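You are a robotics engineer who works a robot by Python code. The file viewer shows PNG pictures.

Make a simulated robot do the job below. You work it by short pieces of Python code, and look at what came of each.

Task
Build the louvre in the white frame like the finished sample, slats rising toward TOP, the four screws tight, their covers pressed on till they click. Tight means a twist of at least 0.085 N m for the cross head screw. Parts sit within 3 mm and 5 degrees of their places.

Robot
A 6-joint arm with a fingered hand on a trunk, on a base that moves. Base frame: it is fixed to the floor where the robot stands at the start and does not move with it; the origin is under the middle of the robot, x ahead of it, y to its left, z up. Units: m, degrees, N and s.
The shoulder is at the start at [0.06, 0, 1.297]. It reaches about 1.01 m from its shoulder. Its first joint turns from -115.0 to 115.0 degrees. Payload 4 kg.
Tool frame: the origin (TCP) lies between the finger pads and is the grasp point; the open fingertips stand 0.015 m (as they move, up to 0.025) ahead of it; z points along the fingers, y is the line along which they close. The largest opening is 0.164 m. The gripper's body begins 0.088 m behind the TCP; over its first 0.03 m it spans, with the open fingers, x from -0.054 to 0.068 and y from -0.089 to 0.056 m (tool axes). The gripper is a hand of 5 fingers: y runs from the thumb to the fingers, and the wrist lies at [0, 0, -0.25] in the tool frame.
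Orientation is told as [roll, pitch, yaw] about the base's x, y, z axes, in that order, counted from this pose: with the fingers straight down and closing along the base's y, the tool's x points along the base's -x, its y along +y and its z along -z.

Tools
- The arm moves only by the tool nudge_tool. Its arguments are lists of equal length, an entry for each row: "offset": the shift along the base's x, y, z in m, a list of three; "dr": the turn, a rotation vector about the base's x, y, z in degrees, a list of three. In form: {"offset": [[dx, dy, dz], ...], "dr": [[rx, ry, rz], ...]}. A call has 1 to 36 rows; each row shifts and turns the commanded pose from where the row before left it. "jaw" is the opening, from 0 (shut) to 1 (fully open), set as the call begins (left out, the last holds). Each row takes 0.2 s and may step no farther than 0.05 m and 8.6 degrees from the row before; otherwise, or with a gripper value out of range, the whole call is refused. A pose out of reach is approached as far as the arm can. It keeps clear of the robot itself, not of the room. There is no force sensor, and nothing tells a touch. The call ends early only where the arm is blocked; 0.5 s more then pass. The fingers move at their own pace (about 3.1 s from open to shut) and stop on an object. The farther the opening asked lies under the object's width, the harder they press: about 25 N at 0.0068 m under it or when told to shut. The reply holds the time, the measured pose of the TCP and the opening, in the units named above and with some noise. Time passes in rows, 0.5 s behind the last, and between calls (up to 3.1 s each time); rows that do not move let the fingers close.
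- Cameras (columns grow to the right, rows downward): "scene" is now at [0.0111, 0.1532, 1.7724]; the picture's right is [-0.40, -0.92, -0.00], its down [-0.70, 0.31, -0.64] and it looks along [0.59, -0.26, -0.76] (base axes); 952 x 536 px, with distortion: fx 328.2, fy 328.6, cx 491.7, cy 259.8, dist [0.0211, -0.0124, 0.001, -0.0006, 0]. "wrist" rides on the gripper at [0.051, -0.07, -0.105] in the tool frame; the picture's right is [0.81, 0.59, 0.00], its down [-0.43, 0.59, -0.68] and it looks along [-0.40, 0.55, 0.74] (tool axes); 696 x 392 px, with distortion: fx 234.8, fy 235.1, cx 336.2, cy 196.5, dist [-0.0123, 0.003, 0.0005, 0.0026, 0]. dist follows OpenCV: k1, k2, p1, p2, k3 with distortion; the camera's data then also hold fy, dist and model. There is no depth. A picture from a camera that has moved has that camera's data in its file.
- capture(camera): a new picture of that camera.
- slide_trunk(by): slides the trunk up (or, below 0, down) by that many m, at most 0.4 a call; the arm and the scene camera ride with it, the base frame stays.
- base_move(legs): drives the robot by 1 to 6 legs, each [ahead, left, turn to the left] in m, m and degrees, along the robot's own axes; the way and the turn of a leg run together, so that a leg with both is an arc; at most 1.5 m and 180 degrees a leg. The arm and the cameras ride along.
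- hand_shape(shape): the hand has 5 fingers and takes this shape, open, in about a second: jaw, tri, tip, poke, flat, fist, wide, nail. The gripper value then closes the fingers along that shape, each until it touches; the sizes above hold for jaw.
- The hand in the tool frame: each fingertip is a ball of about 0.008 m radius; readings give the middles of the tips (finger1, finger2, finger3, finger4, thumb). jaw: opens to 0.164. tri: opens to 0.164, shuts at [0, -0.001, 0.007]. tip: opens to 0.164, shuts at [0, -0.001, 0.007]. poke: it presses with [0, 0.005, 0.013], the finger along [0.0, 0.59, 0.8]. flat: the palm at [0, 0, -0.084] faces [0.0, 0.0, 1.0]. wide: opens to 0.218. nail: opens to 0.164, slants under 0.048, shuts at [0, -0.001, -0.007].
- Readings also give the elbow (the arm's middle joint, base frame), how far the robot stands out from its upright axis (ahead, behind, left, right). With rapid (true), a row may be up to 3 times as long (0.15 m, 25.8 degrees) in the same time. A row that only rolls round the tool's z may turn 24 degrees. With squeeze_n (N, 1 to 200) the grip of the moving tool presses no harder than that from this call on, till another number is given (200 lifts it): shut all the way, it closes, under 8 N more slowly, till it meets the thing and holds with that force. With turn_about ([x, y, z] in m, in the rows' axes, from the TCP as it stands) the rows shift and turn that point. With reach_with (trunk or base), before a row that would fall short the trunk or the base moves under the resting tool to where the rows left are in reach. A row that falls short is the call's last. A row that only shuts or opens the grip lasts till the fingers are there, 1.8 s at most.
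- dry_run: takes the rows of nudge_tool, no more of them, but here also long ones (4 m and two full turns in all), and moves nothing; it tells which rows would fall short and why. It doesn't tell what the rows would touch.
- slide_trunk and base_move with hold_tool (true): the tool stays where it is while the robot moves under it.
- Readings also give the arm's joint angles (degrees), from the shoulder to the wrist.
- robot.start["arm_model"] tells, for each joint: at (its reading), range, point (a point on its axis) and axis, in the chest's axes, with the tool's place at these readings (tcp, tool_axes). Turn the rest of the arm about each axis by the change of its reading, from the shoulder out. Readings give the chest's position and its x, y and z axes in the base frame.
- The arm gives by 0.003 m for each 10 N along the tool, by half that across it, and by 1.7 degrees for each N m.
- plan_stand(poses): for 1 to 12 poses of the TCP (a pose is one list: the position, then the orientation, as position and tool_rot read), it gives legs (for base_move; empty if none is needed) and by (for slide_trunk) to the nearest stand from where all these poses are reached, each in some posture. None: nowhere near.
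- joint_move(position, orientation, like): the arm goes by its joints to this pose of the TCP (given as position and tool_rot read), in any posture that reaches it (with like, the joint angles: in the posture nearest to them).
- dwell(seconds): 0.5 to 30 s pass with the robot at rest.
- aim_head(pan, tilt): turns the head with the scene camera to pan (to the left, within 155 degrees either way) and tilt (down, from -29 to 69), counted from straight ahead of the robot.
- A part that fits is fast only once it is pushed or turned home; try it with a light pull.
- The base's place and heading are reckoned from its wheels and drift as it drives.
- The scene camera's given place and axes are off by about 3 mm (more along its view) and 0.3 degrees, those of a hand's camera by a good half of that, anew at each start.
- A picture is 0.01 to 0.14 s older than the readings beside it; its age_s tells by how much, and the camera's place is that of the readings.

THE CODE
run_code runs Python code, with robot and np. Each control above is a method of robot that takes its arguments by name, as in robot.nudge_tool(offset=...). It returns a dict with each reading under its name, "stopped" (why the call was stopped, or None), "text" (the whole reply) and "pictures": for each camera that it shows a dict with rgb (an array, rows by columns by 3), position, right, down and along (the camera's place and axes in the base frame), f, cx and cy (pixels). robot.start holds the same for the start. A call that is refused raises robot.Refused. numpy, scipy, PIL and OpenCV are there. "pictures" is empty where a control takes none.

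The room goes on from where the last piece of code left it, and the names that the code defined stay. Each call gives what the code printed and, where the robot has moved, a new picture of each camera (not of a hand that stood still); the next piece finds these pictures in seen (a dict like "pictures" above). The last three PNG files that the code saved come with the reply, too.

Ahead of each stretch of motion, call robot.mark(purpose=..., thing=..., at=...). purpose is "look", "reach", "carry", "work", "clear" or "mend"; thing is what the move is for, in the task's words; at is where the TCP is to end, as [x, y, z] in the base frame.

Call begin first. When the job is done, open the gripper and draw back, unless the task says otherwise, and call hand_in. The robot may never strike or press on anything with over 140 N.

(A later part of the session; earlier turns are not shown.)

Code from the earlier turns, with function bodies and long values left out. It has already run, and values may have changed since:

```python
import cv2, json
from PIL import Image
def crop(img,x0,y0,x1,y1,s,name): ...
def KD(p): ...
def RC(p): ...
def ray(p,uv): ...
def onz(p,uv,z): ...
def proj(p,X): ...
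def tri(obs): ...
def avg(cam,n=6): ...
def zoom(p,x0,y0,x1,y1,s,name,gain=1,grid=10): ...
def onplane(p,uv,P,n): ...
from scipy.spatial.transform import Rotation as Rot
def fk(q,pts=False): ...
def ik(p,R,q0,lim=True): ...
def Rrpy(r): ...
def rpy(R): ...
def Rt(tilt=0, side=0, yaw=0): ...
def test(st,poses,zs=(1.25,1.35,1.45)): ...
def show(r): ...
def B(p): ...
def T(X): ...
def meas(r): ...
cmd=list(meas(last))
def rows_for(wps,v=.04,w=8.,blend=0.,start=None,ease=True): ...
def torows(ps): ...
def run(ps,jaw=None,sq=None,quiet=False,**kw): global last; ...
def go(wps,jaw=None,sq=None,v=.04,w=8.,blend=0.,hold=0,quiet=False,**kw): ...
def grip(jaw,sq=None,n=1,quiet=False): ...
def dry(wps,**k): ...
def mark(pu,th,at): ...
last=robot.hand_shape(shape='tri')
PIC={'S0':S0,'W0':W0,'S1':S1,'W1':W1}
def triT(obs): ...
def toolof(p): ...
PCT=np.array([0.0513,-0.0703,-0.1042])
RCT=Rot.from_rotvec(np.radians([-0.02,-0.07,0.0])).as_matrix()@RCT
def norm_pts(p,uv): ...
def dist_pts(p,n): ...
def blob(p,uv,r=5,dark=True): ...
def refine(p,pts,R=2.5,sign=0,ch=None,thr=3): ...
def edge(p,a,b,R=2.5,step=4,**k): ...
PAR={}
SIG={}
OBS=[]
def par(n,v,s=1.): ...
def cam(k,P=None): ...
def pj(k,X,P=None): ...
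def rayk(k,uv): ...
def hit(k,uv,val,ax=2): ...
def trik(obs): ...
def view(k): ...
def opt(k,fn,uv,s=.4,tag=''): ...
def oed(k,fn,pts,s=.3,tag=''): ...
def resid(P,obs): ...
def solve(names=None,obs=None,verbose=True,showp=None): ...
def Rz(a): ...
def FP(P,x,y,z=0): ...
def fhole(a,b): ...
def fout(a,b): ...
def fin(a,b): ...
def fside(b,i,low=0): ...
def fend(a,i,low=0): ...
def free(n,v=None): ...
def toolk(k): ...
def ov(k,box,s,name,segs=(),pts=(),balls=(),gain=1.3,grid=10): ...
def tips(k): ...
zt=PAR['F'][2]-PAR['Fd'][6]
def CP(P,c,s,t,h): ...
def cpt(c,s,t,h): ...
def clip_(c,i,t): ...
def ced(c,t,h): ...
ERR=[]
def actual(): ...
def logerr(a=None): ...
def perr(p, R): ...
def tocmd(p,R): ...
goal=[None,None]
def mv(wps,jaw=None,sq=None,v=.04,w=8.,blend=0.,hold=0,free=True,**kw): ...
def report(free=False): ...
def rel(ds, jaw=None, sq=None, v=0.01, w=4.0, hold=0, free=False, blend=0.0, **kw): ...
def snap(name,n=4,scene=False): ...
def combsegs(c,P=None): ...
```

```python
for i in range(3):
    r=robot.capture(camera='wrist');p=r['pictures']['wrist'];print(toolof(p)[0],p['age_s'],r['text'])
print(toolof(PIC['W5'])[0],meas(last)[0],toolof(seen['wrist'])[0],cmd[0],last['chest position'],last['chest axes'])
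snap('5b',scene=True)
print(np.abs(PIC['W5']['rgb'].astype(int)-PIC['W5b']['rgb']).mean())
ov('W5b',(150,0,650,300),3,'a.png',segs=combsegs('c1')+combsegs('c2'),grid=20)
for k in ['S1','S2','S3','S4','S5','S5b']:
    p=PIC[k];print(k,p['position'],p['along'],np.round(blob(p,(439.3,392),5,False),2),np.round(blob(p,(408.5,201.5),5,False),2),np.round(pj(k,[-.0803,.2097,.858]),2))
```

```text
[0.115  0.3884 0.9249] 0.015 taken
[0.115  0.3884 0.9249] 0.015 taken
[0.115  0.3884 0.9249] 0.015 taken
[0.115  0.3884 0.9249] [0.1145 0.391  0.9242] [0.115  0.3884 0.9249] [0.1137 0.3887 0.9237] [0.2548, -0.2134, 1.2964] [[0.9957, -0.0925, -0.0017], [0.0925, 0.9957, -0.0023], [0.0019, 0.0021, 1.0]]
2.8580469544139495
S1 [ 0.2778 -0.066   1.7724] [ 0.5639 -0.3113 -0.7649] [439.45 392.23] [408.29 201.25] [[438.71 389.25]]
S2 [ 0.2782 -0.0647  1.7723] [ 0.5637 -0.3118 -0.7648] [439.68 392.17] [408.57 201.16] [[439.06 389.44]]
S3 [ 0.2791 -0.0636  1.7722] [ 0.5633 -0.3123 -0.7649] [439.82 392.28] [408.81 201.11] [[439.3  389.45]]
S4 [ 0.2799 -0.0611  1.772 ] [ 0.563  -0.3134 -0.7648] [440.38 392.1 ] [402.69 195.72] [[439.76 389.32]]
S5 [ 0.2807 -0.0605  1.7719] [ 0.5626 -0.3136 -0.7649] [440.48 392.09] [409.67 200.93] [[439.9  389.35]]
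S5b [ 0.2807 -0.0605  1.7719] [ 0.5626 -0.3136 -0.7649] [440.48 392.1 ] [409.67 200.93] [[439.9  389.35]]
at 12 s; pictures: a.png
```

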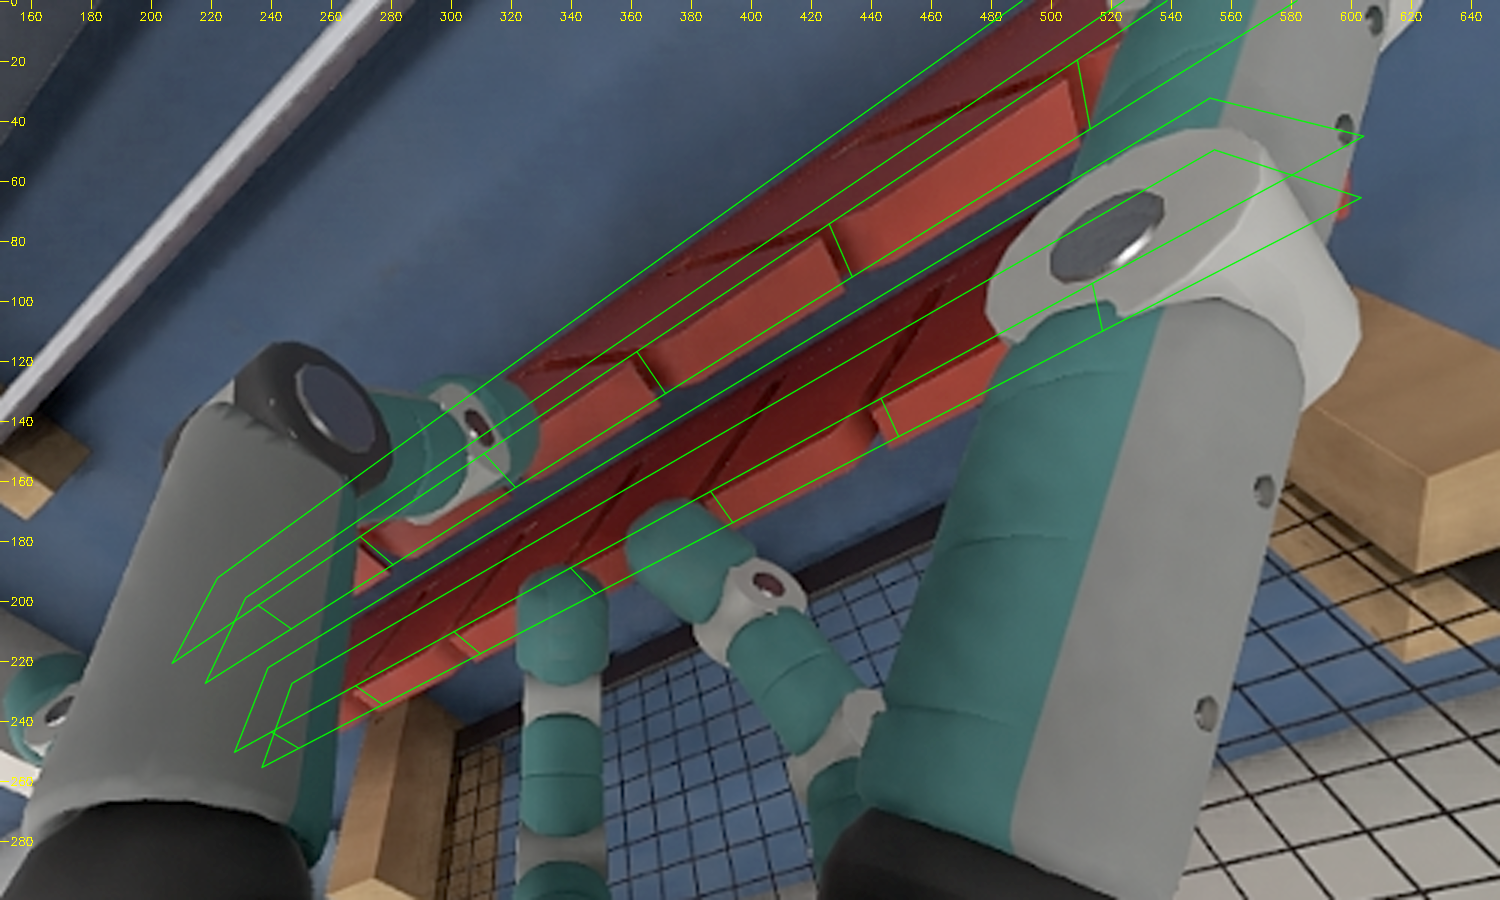

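```python
for i in range(2):
    last=robot.dwell(seconds=.5);w=snap('5c' if i else '5b')
    print(last['clock'],meas(last)[0],toolof(w)[0],Rot.from_matrix(toolof(w)[1]@goal[1].T).as_rotvec(degrees=True),w['age_s'],last['joint angles'],last['chest position'])
ov('W5c',(150,0,650,300),3,'a.png',segs=combsegs('c1')+combsegs('c2'),grid=20)
```

```text
12.9 [0.1134 0.3902 0.9247] [0.1141 0.3886 0.9244] [ 0.0166 -0.3274 -0.3324] 0.025 [-35.5, 53.9, 0.0, 88.6, -0.2, 37.1, 36.7] [0.2547, -0.2134, 1.2964]
13.4 [0.1134 0.3902 0.9249] [0.1141 0.3886 0.9245] [ 0.0227 -0.3384 -0.3278] 0.035 [-35.5, 53.9, 0.0, 88.6, -0.2, 37.1, 36.7] [0.2547, -0.2134, 1.2964]
at 13 s; pictures: scene, wrist, a.png
```

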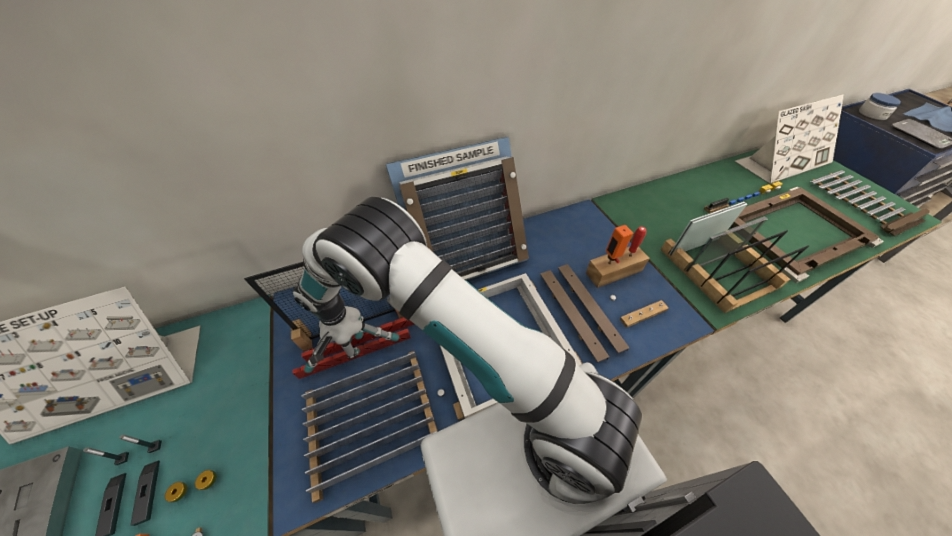

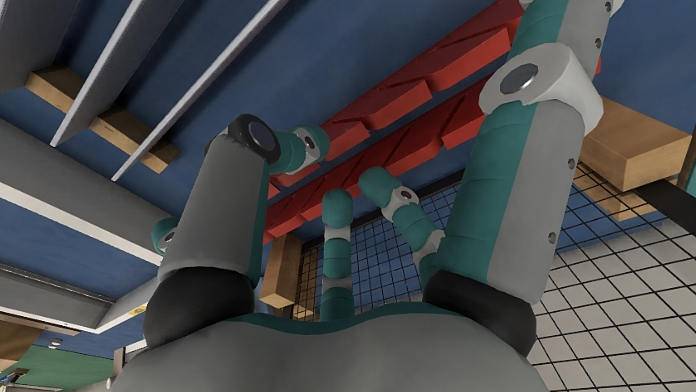

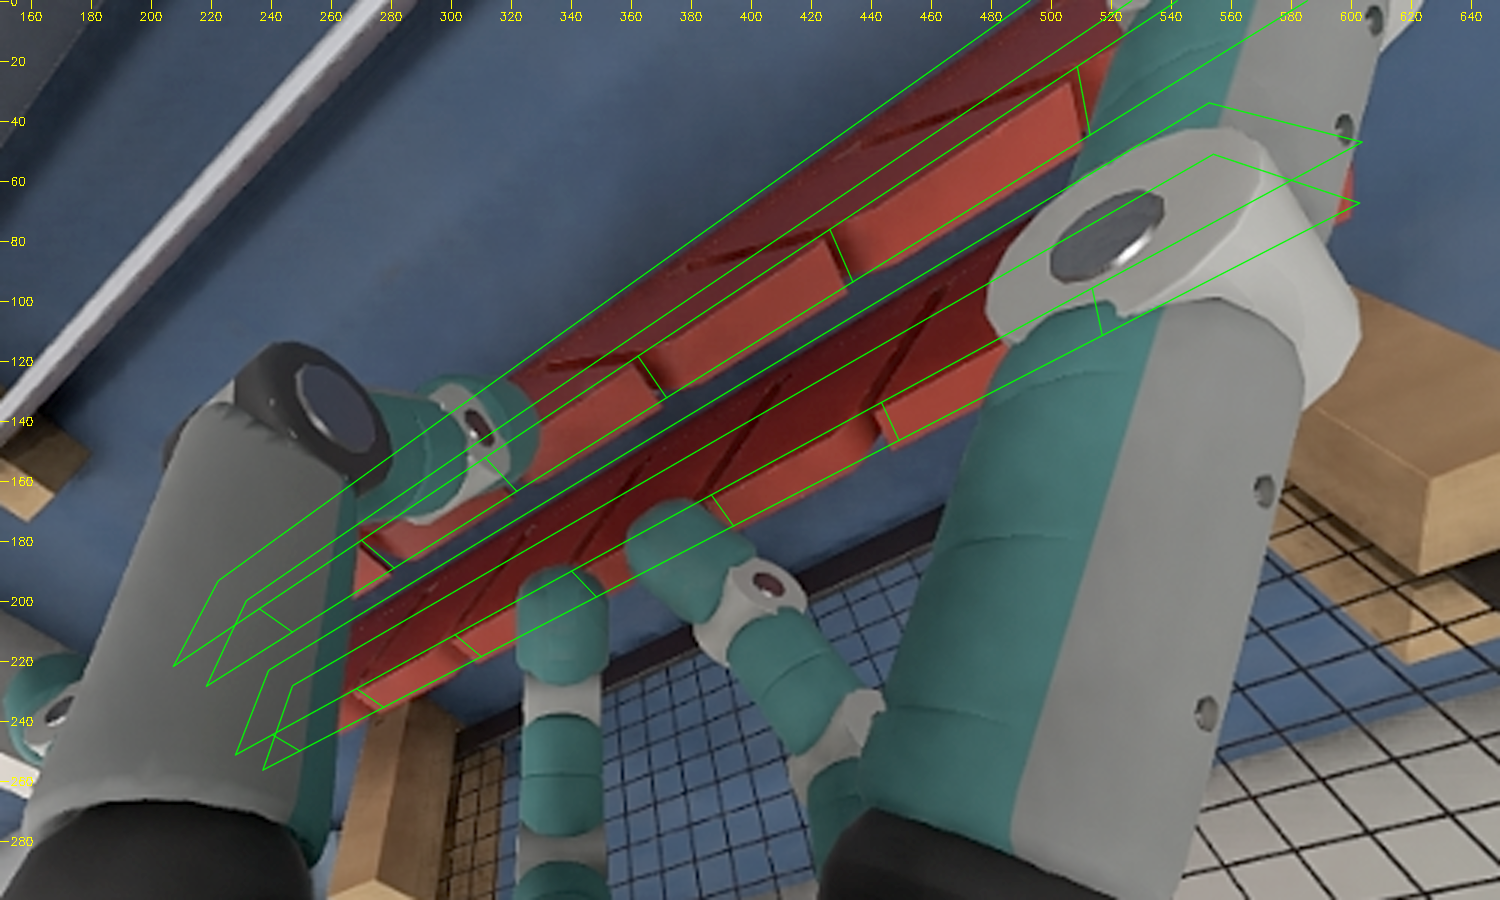

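```python
def framesegs(P=None):
    P=P or PAR;S=[];d=P['Fd']
    for i,j in((0,1),(2,3)):
        for z in(0,-d[6]):
            c=[FP(P,a*d[i],b*d[j],z) for a,b in((1,1),(1,-1),(-1,-1),(-1,1))]
            S+=[(c[n],c[(n+1)%4],(255,0,0) if z else (0,255,0)) for n in range(4)]
    return S
ov('W5c',(0,0,260,392),3,'a.png',segs=framesegs(),grid=20,gain=1.5)
zoom(PIC['W5c'],320,0,540,180,6,'b.png',gain=1.8)
```

```text
at 13 s; pictures: a.png, b.png
```

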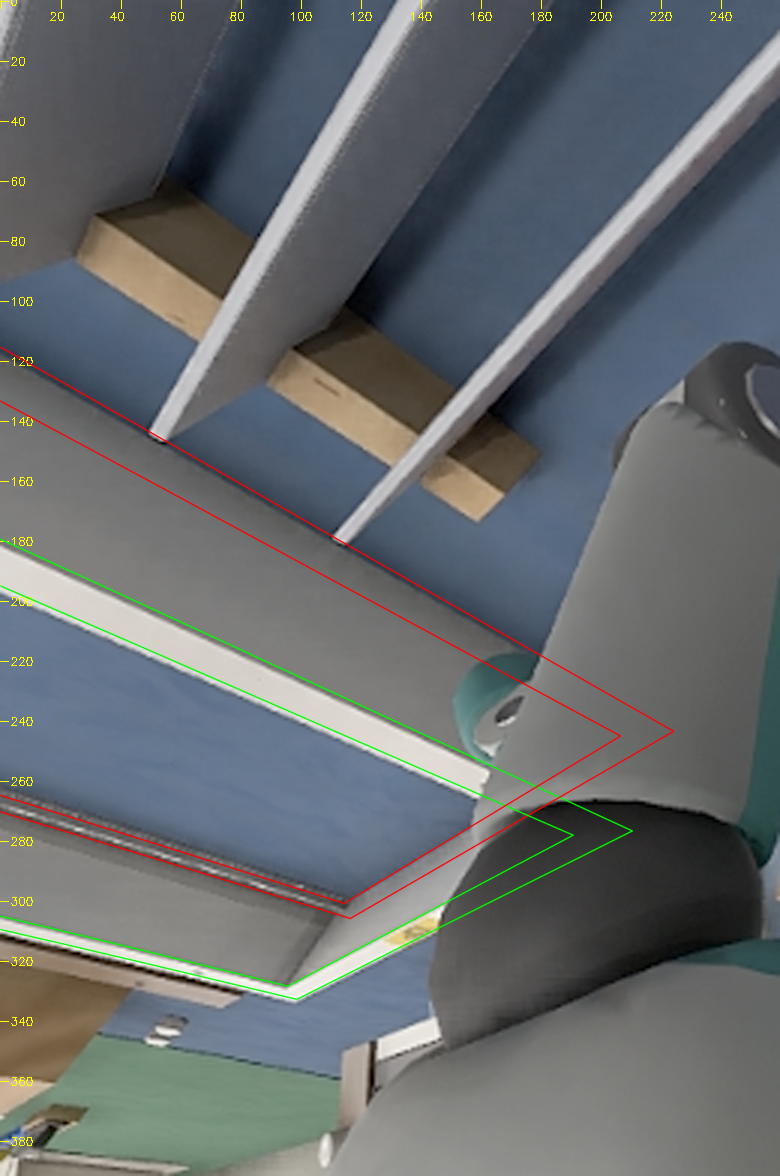

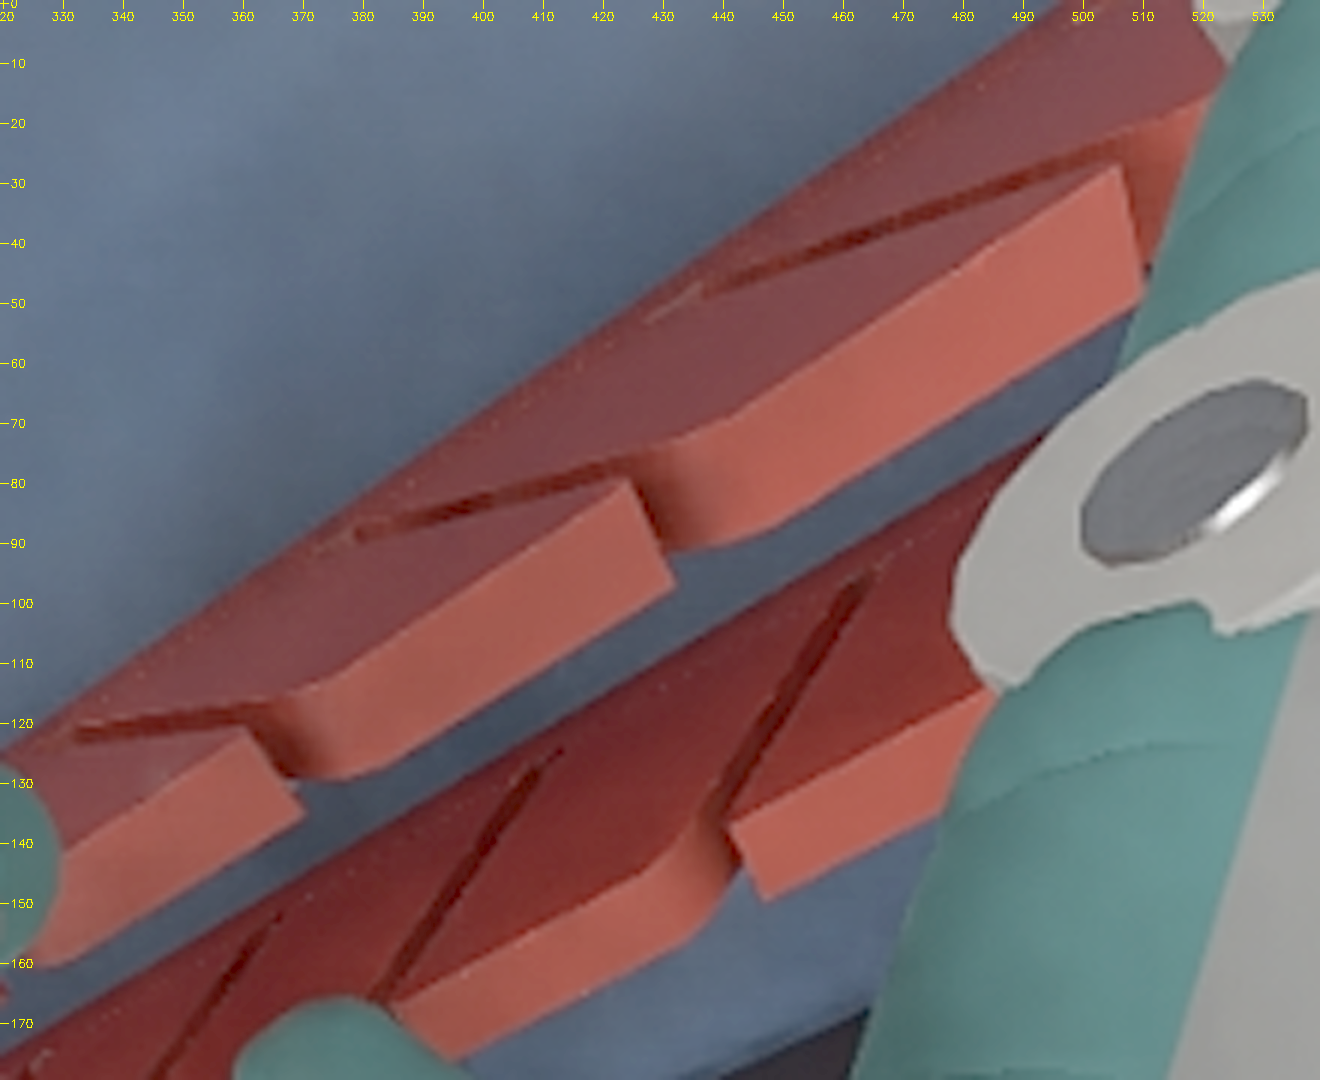

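```python
k='W5c'
for c,i,t,uv in [('c1',3,1,(360.3,120.3)),('c1',3,-1,(370.2,135.3)),('c1',4,1,(423.8,79)),('c1',4,-1,(432,96.8)),('c1',5,1,(505.6,26.8)),('c1',5,-1,(510,48.5)),('c2',2,-1,(440.8,136.8)),('c2',2,1,(447.2,149.7)),('c2',3,-1,(384,166.8))]:
    opt(k,clip_(c,i,t),uv,.5,c+'lip')
for fn,a,b,t in [(ced('c1',1,0),(325,122),(490,4),'c1b'),(ced('c1',-1,1),(452,86),(506,51.5),'c1t'),(ced('c1',-1,1),(386,125),(428,99.5),'c1t'),(ced('c2',-1,0),(330,170),(488,75),'c2b'),(fside(1,1),(4,183),(150,251),'Lout'),(fside(1,3),(4,198.5),(150,263),'Lin'),(fside(-1,3),(4,306.5),(90,327),'Rin'),(fend(1,0),(103,330.5),(125,319.5),'Fout')]:
    oed(k,fn,edge(PIC[k],a,b,R=2),.3,t)
for n in list(PAR):
    if n.startswith('vW'): SIG[n]=(np.zeros(6),np.r_[[.001]*3,np.radians([.1]*3)])
def viewinfo(k):
    o,R=cam(k);Rt_=R@(RCT@cv2.Rodrigues(PAR['dW'][3:])[0]).T;pt=o-Rt_@(PCT+RCT@PAR['dW'][:3]);return pt,Rt_
solve(showp=['dW','F','Fd','c1','c2','cd'])
for k in ['W2','W3','W4','W5c']:
    pt,R=viewinfo(k);p=PIC[k];print(k,pt,'vs cam',np.round((pt-toolk(k)[0])*1e3,1),np.round(Rot.from_matrix(R@toolk(k)[1].T).as_rotvec(degrees=True),2),'vs read',np.round((pt-meas(p['reading'])[0])*1e3,1),'vs cmd',np.round((pt-p['cmd'][0])*1e3,1),np.round(Rot.from_matrix(R@p['cmd'][1].T).as_rotvec(degrees=True),2),p['age_s'])
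k='W5c'
for a in [(436.5,46.5),(437,49.5),(505.6,26.8),(503,23),(427.5,53),(378.5,87),(379,90),(423.8,79),(421,75.5),(429,74),(440,69.5)]:
    X=hit(k,a,PAR['c1'][0]-.0059,0);print(a,np.round([(X[1]-PAR['c1'][1])*1e3,(X[2]-PAR['F'][2]+PAR['Fd'][6])*1e3],1))
```

```text
dW [-0.2  1.2 -0.3 -2.3 -0.7 -2.7] +- [1.1 1.5 1.5 1.1 1.4 1.5]
F [-11.    2.7 895.   -7.7] +- [1.  0.9 2.  1.8]
Fd [169.8 170.2 158.  148.1 120.  159.1  46.7] +- [0.4 0.3 0.3 0.3 0.3 0.3 0.2]
c1 [112.9 403.7  -8.5] +- [1.3 1.4 2. ]
c2 [ 153.6  378.7 3133.3] +- [1.3 1.4 2.1]
cd [ 157.6    6.    39.  -115.6   41.9] +- [0.4 0.1 0.3 0.5 0.2]
W4 c1lipf [-0.3  0.7] | W4 c1lipf [-0.4  1.1] | W4 c1lip [-0.9  0.3] | W4 c2lip [ 1.2 -0.3] | W4 c2lipf [ 0.7 -0.8] | W4 c2lip [ 1.5 -0.6] | W4 c2lipf [ 0.5 -0.6] | W2 d [0.8 0.1] | W2 e [-0.3  0.8] | W3 h [-0.7  0.2] | W4 m [-0.6  0.4] | W4 n [ 1.1 -0.5] | S1 o [-0.6  0.5] | W4 c1t2 -0.6/1.3 | W5c c1lip [0.8 0.7] | W5c c1lip [ 0.6 -0.4] | W5c c1lip [0.6 0.5] | W5c c2lip [-53.4  29.1] | W5c c2lip [-52.4  26.6] | W5c c2lip [-43.1  24.1]
W2 [-0.0895 -0.2699  1.1314] vs cam [-0.  -0.7  0. ] [-0.04 -0.04 -0.02] vs read [-0.1 -0.1 -0.2] vs cmd [0.5 0.1 1.4] [0.07 0.2  0.34] 0.033
W3 [-0.0102 -0.0393  1.0208] vs cam [0.2 0.  0.4] [-0.02  0.01  0.  ] vs read [ 0.4 -0.4 -0.4] vs cmd [-0.2  0.7  0.8] [0.13 0.09 0.37] 0.032
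W4 [0.0603 0.3044 0.9917] vs cam [ 0.4 -0.3  0.6] [-0.01  0.05  0.01] vs read [-0.3  0.1  0.1] vs cmd [0.3 4.4 1.7] [-0.05  0.13  0.39] 0.015
W5c [0.1137 0.3892 0.924 ] vs cam [-0.4  0.5 -0.5] [ 0.01 -0.05  0.02] vs read [ 0.3 -1.1 -0.9] vs cmd [0.  0.5 0.3] [-0.04 -0.29  0.07] 0.035
(436.5, 46.5) [69.   8.2]
(437, 49.5) [67.8 13. ]
(505.6, 26.8) [93.1 40.8]
(503, 23) [94.5 35.3]
(427.5, 53) [63.   8.4]
(378.5, 87) [27.5  7.3]
(379, 90) [27.  12.6]
(423.8, 79) [51.9 38.7]
(421, 75.5) [52.  32.4]
(429, 74) [55.4 36.9]
(440, 69.5) [60.7 40.1]
at 13 s; pictures: none, as the robot has not moved
```

```python
OBS[:]=[o for o in OBS if not(o[1]=='W5c' and o[5]=='c2lip')]
k='W5c'
for c,i,t,uv in [('c2',1,-1,(440.8,136.8)),('c2',1,1,(447.2,149.7)),('c2',2,-1,(384,166.8))]: opt(k,clip_(c,i,t),uv,.5,c+'lip')
solve(showp=['dW','F','Fd','c1','c2','cd'])
for k in ['W2','W3','W4','W5c']:
    pt,R=viewinfo(k);p=PIC[k];print(k,pt,'vs cam',np.round((pt-toolk(k)[0])*1e3,1),np.round(Rot.from_matrix(R@toolk(k)[1].T).as_rotvec(degrees=True),2),'vs read',np.round((pt-meas(p['reading'])[0])*1e3,1),'vs cmd',np.round((pt-p['cmd'][0])*1e3,1))
k='W5c'
for a in [(436.5,46.5),(437,49.5),(505.6,26.8),(503,23),(427.5,53),(378.5,87),(379,90),(423.8,79),(421,75.5),(429,74),(440,69.5)]:
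    o,d=rayk(k,a);P0=CP(PAR,'c1',0,PAR['cd'][1],0);n=Rz(PAR['c1'][2])[:,0];X=o+d*((P0-o)@n)/(d@n)-P0;print(a,np.round(X[1:]*1e3,1))
def perr(p,R): return np.array([.0001,.0004,.0006,0,0,np.radians(.2)])
```

```text
dW [-0.2  1.4 -0.2 -2.  -1.  -2.9] +- [1.1 1.5 1.5 1.1 1.4 1.5]
F [-11.    2.4 895.2  -7.6] +- [1.  0.9 2.  1.8]
Fd [169.6 170.1 157.9 148.  119.8 159.1  46.5] +- [0.4 0.3 0.3 0.3 0.3 0.3 0.2]
c1 [112.6 402.7  -8.2] +- [1.3 1.4 2. ]
c2 [ 153.2  377.7 3133.5] +- [1.3 1.3 2.1]
cd [ 157.4    6.    39.1 -115.    42. ] +- [0.4 0.1 0.2 0.5 0.2]
W4 c1lipf [0.1 0.9] | W2 d [0.9 0.1] | W2 e [-0.3  0.8] | W4 m [-0.6  0.4] | W4 n [ 0.8 -0.5] | S1 o [-0.5  0.5] | W4 c1t2 -0.6/1.3 | W5c c1lip [0.3 1. ] | W5c c1lip [0.2 0.7] | W5c c2lip [0.8 0.4]
W2 [-0.0895 -0.2699  1.1314] vs cam [ 0.  -0.7  0. ] [-0.02 -0.05 -0.01] vs read [-0.1 -0.1 -0.2] vs cmd [0.5 0.1 1.4]
W3 [-0.0101 -0.0394  1.0208] vs cam [ 0.3 -0.1  0.4] [-0.02  0.   -0.  ] vs read [ 0.5 -0.5 -0.4] vs cmd [-0.1  0.6  0.8]
W4 [0.0602 0.304  0.9916] vs cam [ 0.4 -0.7  0.5] [-0.02  0.03 -0.  ] vs read [-0.3 -0.3 -0. ] vs cmd [0.2 4.  1.6]
W5c [0.1136 0.3896 0.9241] vs cam [-0.5  1.  -0.4] [0.   0.02 0.04] vs read [ 0.2 -0.6 -0.8] vs cmd [-0.1  0.9  0.4]
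(436.5, 46.5) [70.3  7. ]
(437, 49.5) [69.1 11.8]
(505.6, 26.8) [94.7 39.4]
(503, 23) [96.2 33.8]
(427.5, 53) [64.3  7.4]
(378.5, 87) [28.6  7. ]
(379, 90) [28.2 12.4]
(423.8, 79) [53.  38.1]
(421, 75.5) [53.1 31.8]
(429, 74) [56.6 36.3]
(440, 69.5) [61.9 39.3]
at 13 s; pictures: none, as the robot has not moved
```

```python
goal[0],goal[1]=viewinfo('W5c')
d=np.array([.1138,.3937,.8893])-goal[0]
rel([(np.array([d[0],d[1],-.012]),[0,.33,.22]),(np.array([0,0,d[2]+.012]),None)],jaw=.125,v=.012,hold=1)
grip(0,sq=20);report();print(last['fingertips'])
snap('6')
ov('W6',(150,0,650,300),3,'a.png',segs=combsegs('c1'),grid=20,gain=1.6)
```

```text
t 14.8 p [0.1136 0.3942 0.8894] off mm [-0.2  0.5  0.1] deg [0.16 0.09 0.33] w 0.0198 stop None
t 16.8 p [0.1135 0.3933 0.8892] err mm [-0.4  0.5  0.3] deg [ 0.04 -0.04  0.36] w 0.0109 stop None
t 16.8 p [0.1145 0.3925 0.8911] off mm [ 0.7 -1.2  1.8] deg [0.17 0.16 0.31] w 0.0109 stop None
[[0.0984, -0.0318, 0.0011], [0.0067, 0.0098, 0.0061], [-0.007, 0.0098, 0.006], [-0.0893, -0.0287, 0.0038], [-0.0001, -0.0116, 0.0059]]
at 17 s; pictures: scene, wrist, a.png
```

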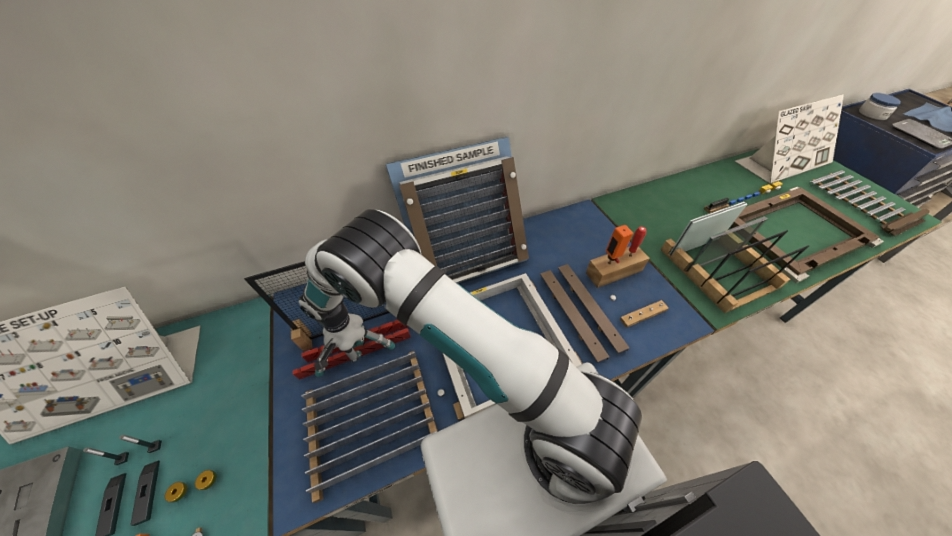

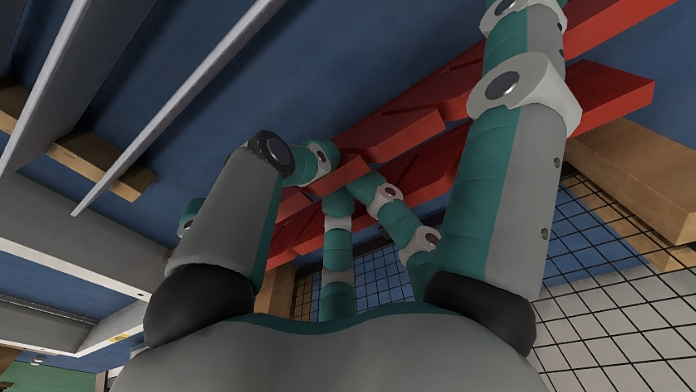

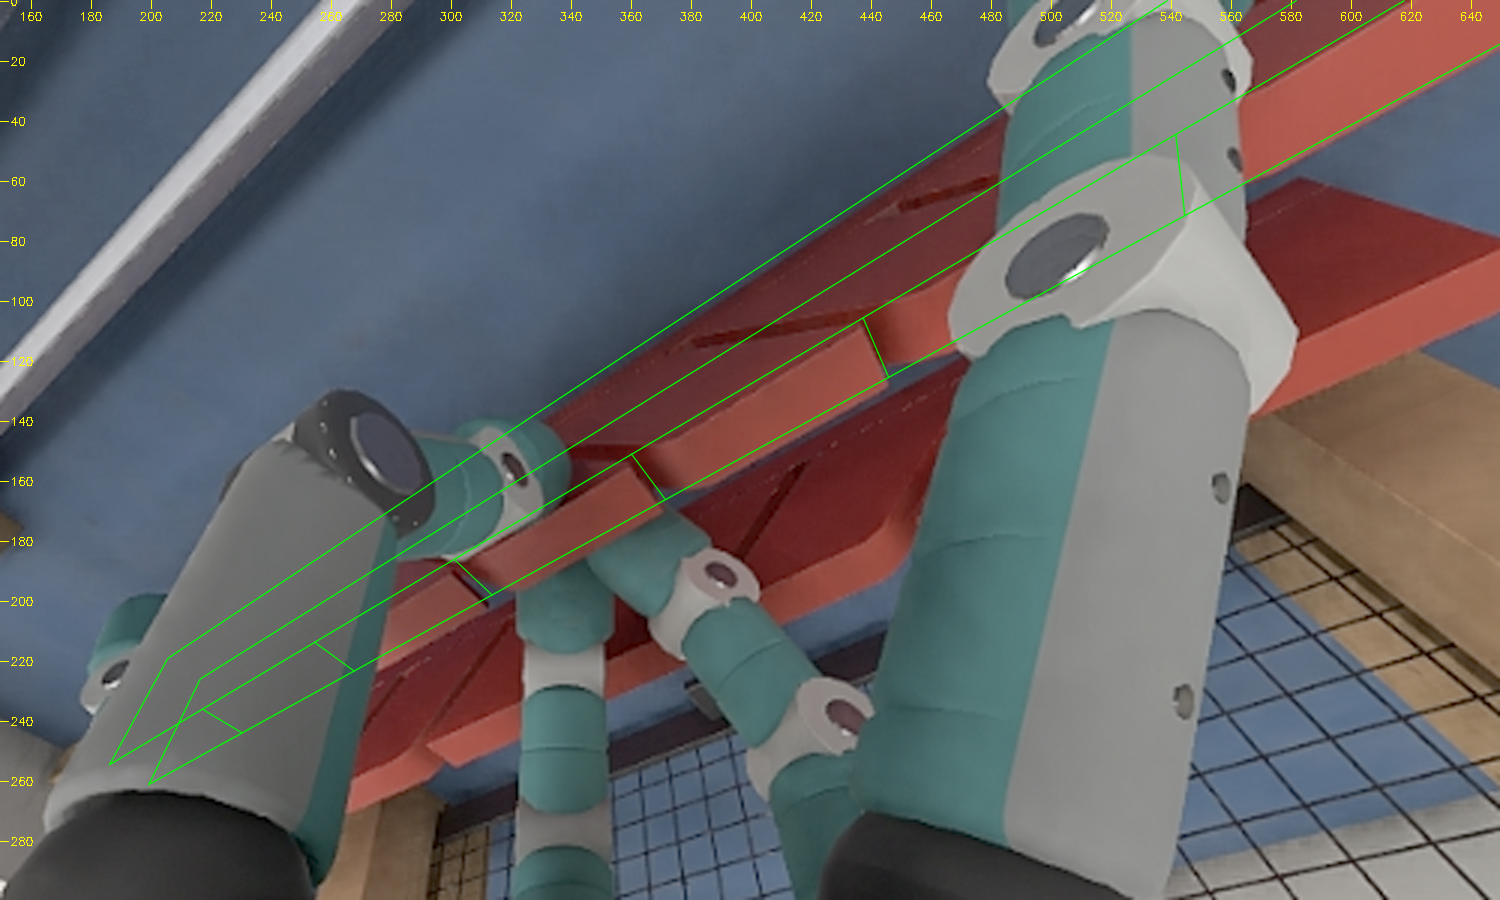

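```python
mark('carry','red comb',(-.021,-.1406,.905))
mv([((.1138,.3937,.91),Rt(yaw=-.45)),((.105,.385,.96),Rt(yaw=-.45)),((.01,.16,.975),Rt(yaw=-40)),((-.021,-.11,.965),Rt(yaw=-90.45)),((-.021,-.137,.946),None)],v=[.015,.03,.045,.045,.012],blend=.8,hold=2)
print(last['fingertips'])
snap('7',scene=True)
ov('W7',(0,0,696,392),2,'a.png',segs=framesegs(),grid=20,gain=1.4)
zoom(PIC['S7'],420,250,620,430,5,'b.png',gain=1.3)
```

```text
t 22.1 p [-0.0204 -0.1377  0.9482] off mm [ 0.6 -0.7  2.2] deg [-0.15 -0.13  0.15] w 0.011 stop None
[[0.0908, -0.0287, 0.005], [0.0069, 0.0095, 0.0055], [-0.0066, 0.0099, 0.0057], [-0.0892, -0.029, 0.0049], [-0.0001, -0.0116, 0.0059]]
at 22 s; pictures: scene, wrist, a.png, b.png
```

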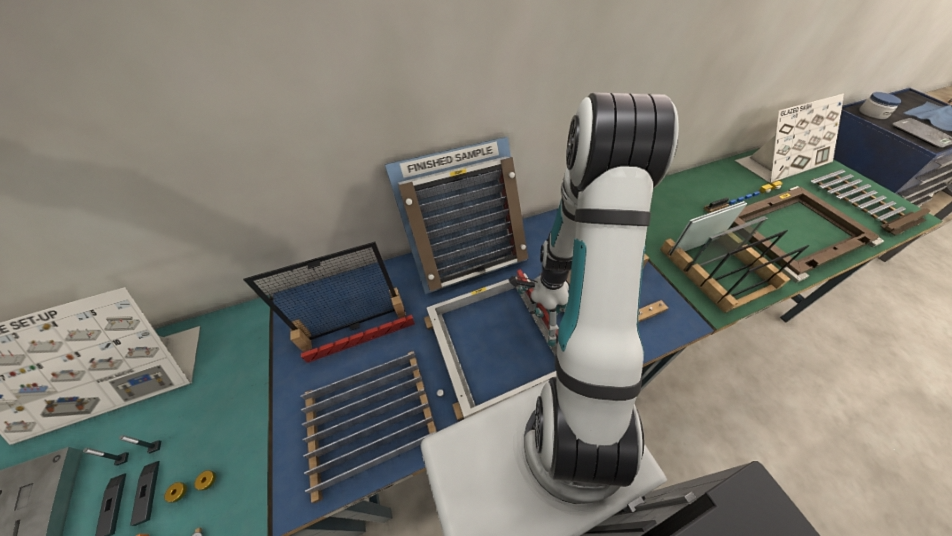

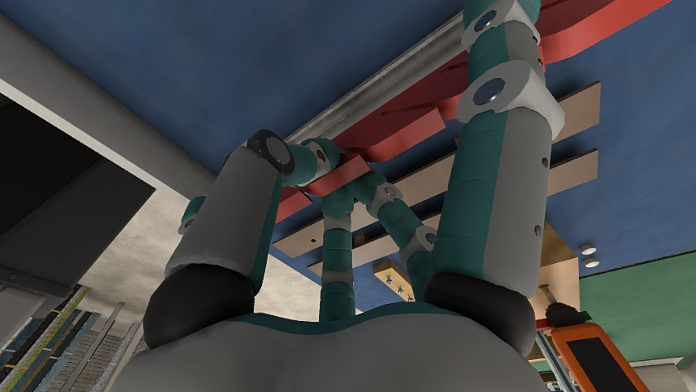

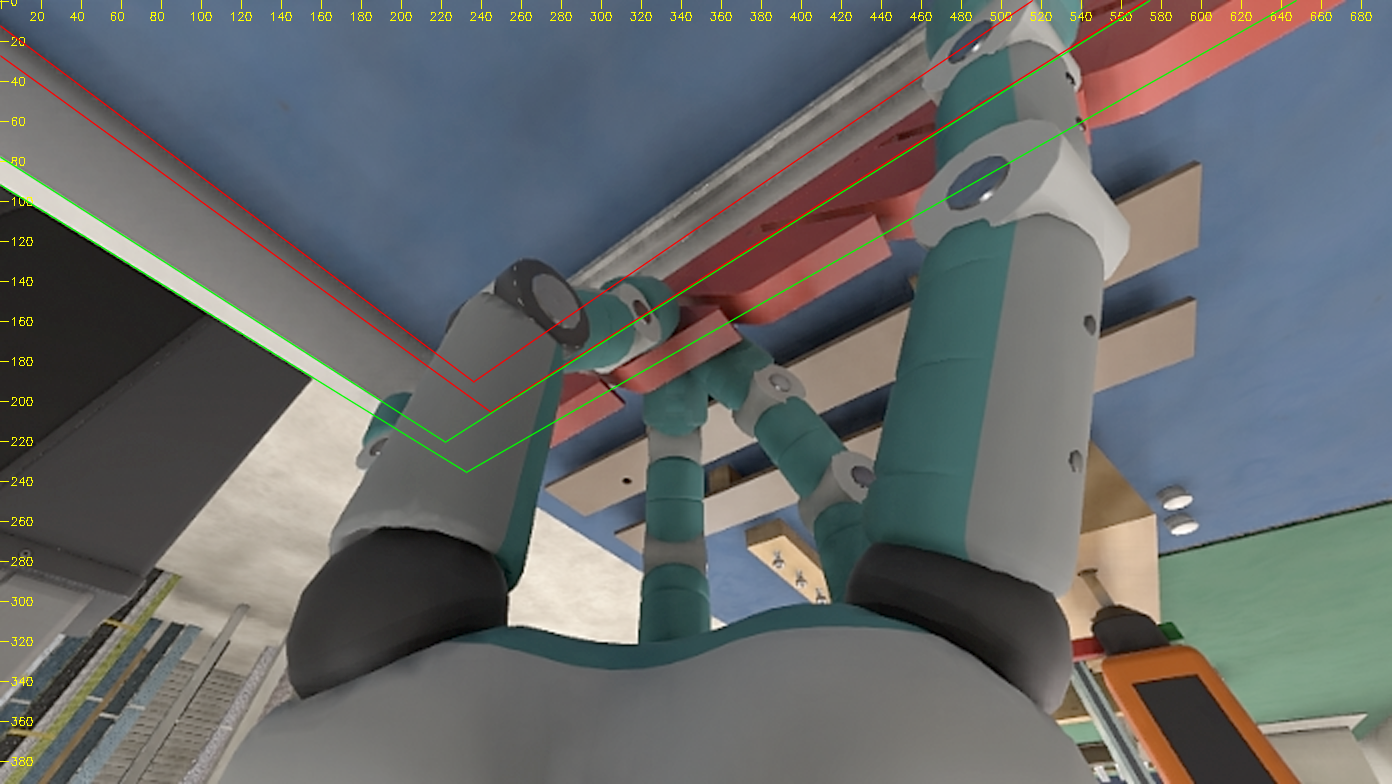

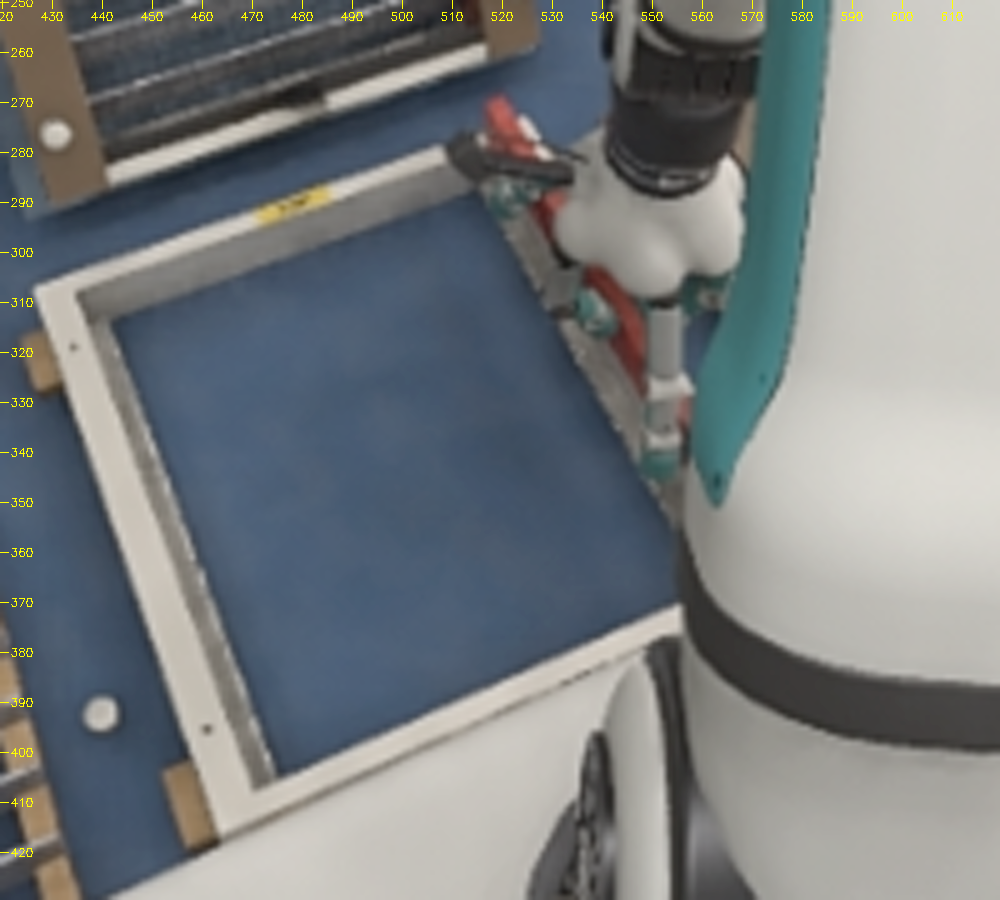

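```python
zoom(PIC['W7'],270,10,480,230,6,'a.png',gain=1.8)
zoom(PIC['W7'],520,0,696,200,6,'b.png',gain=1.5)
zoom(PIC['W6'],270,10,480,230,6,'c.png',gain=1.8)
```

```text
at 22 s; pictures: a.png, b.png, c.png
```

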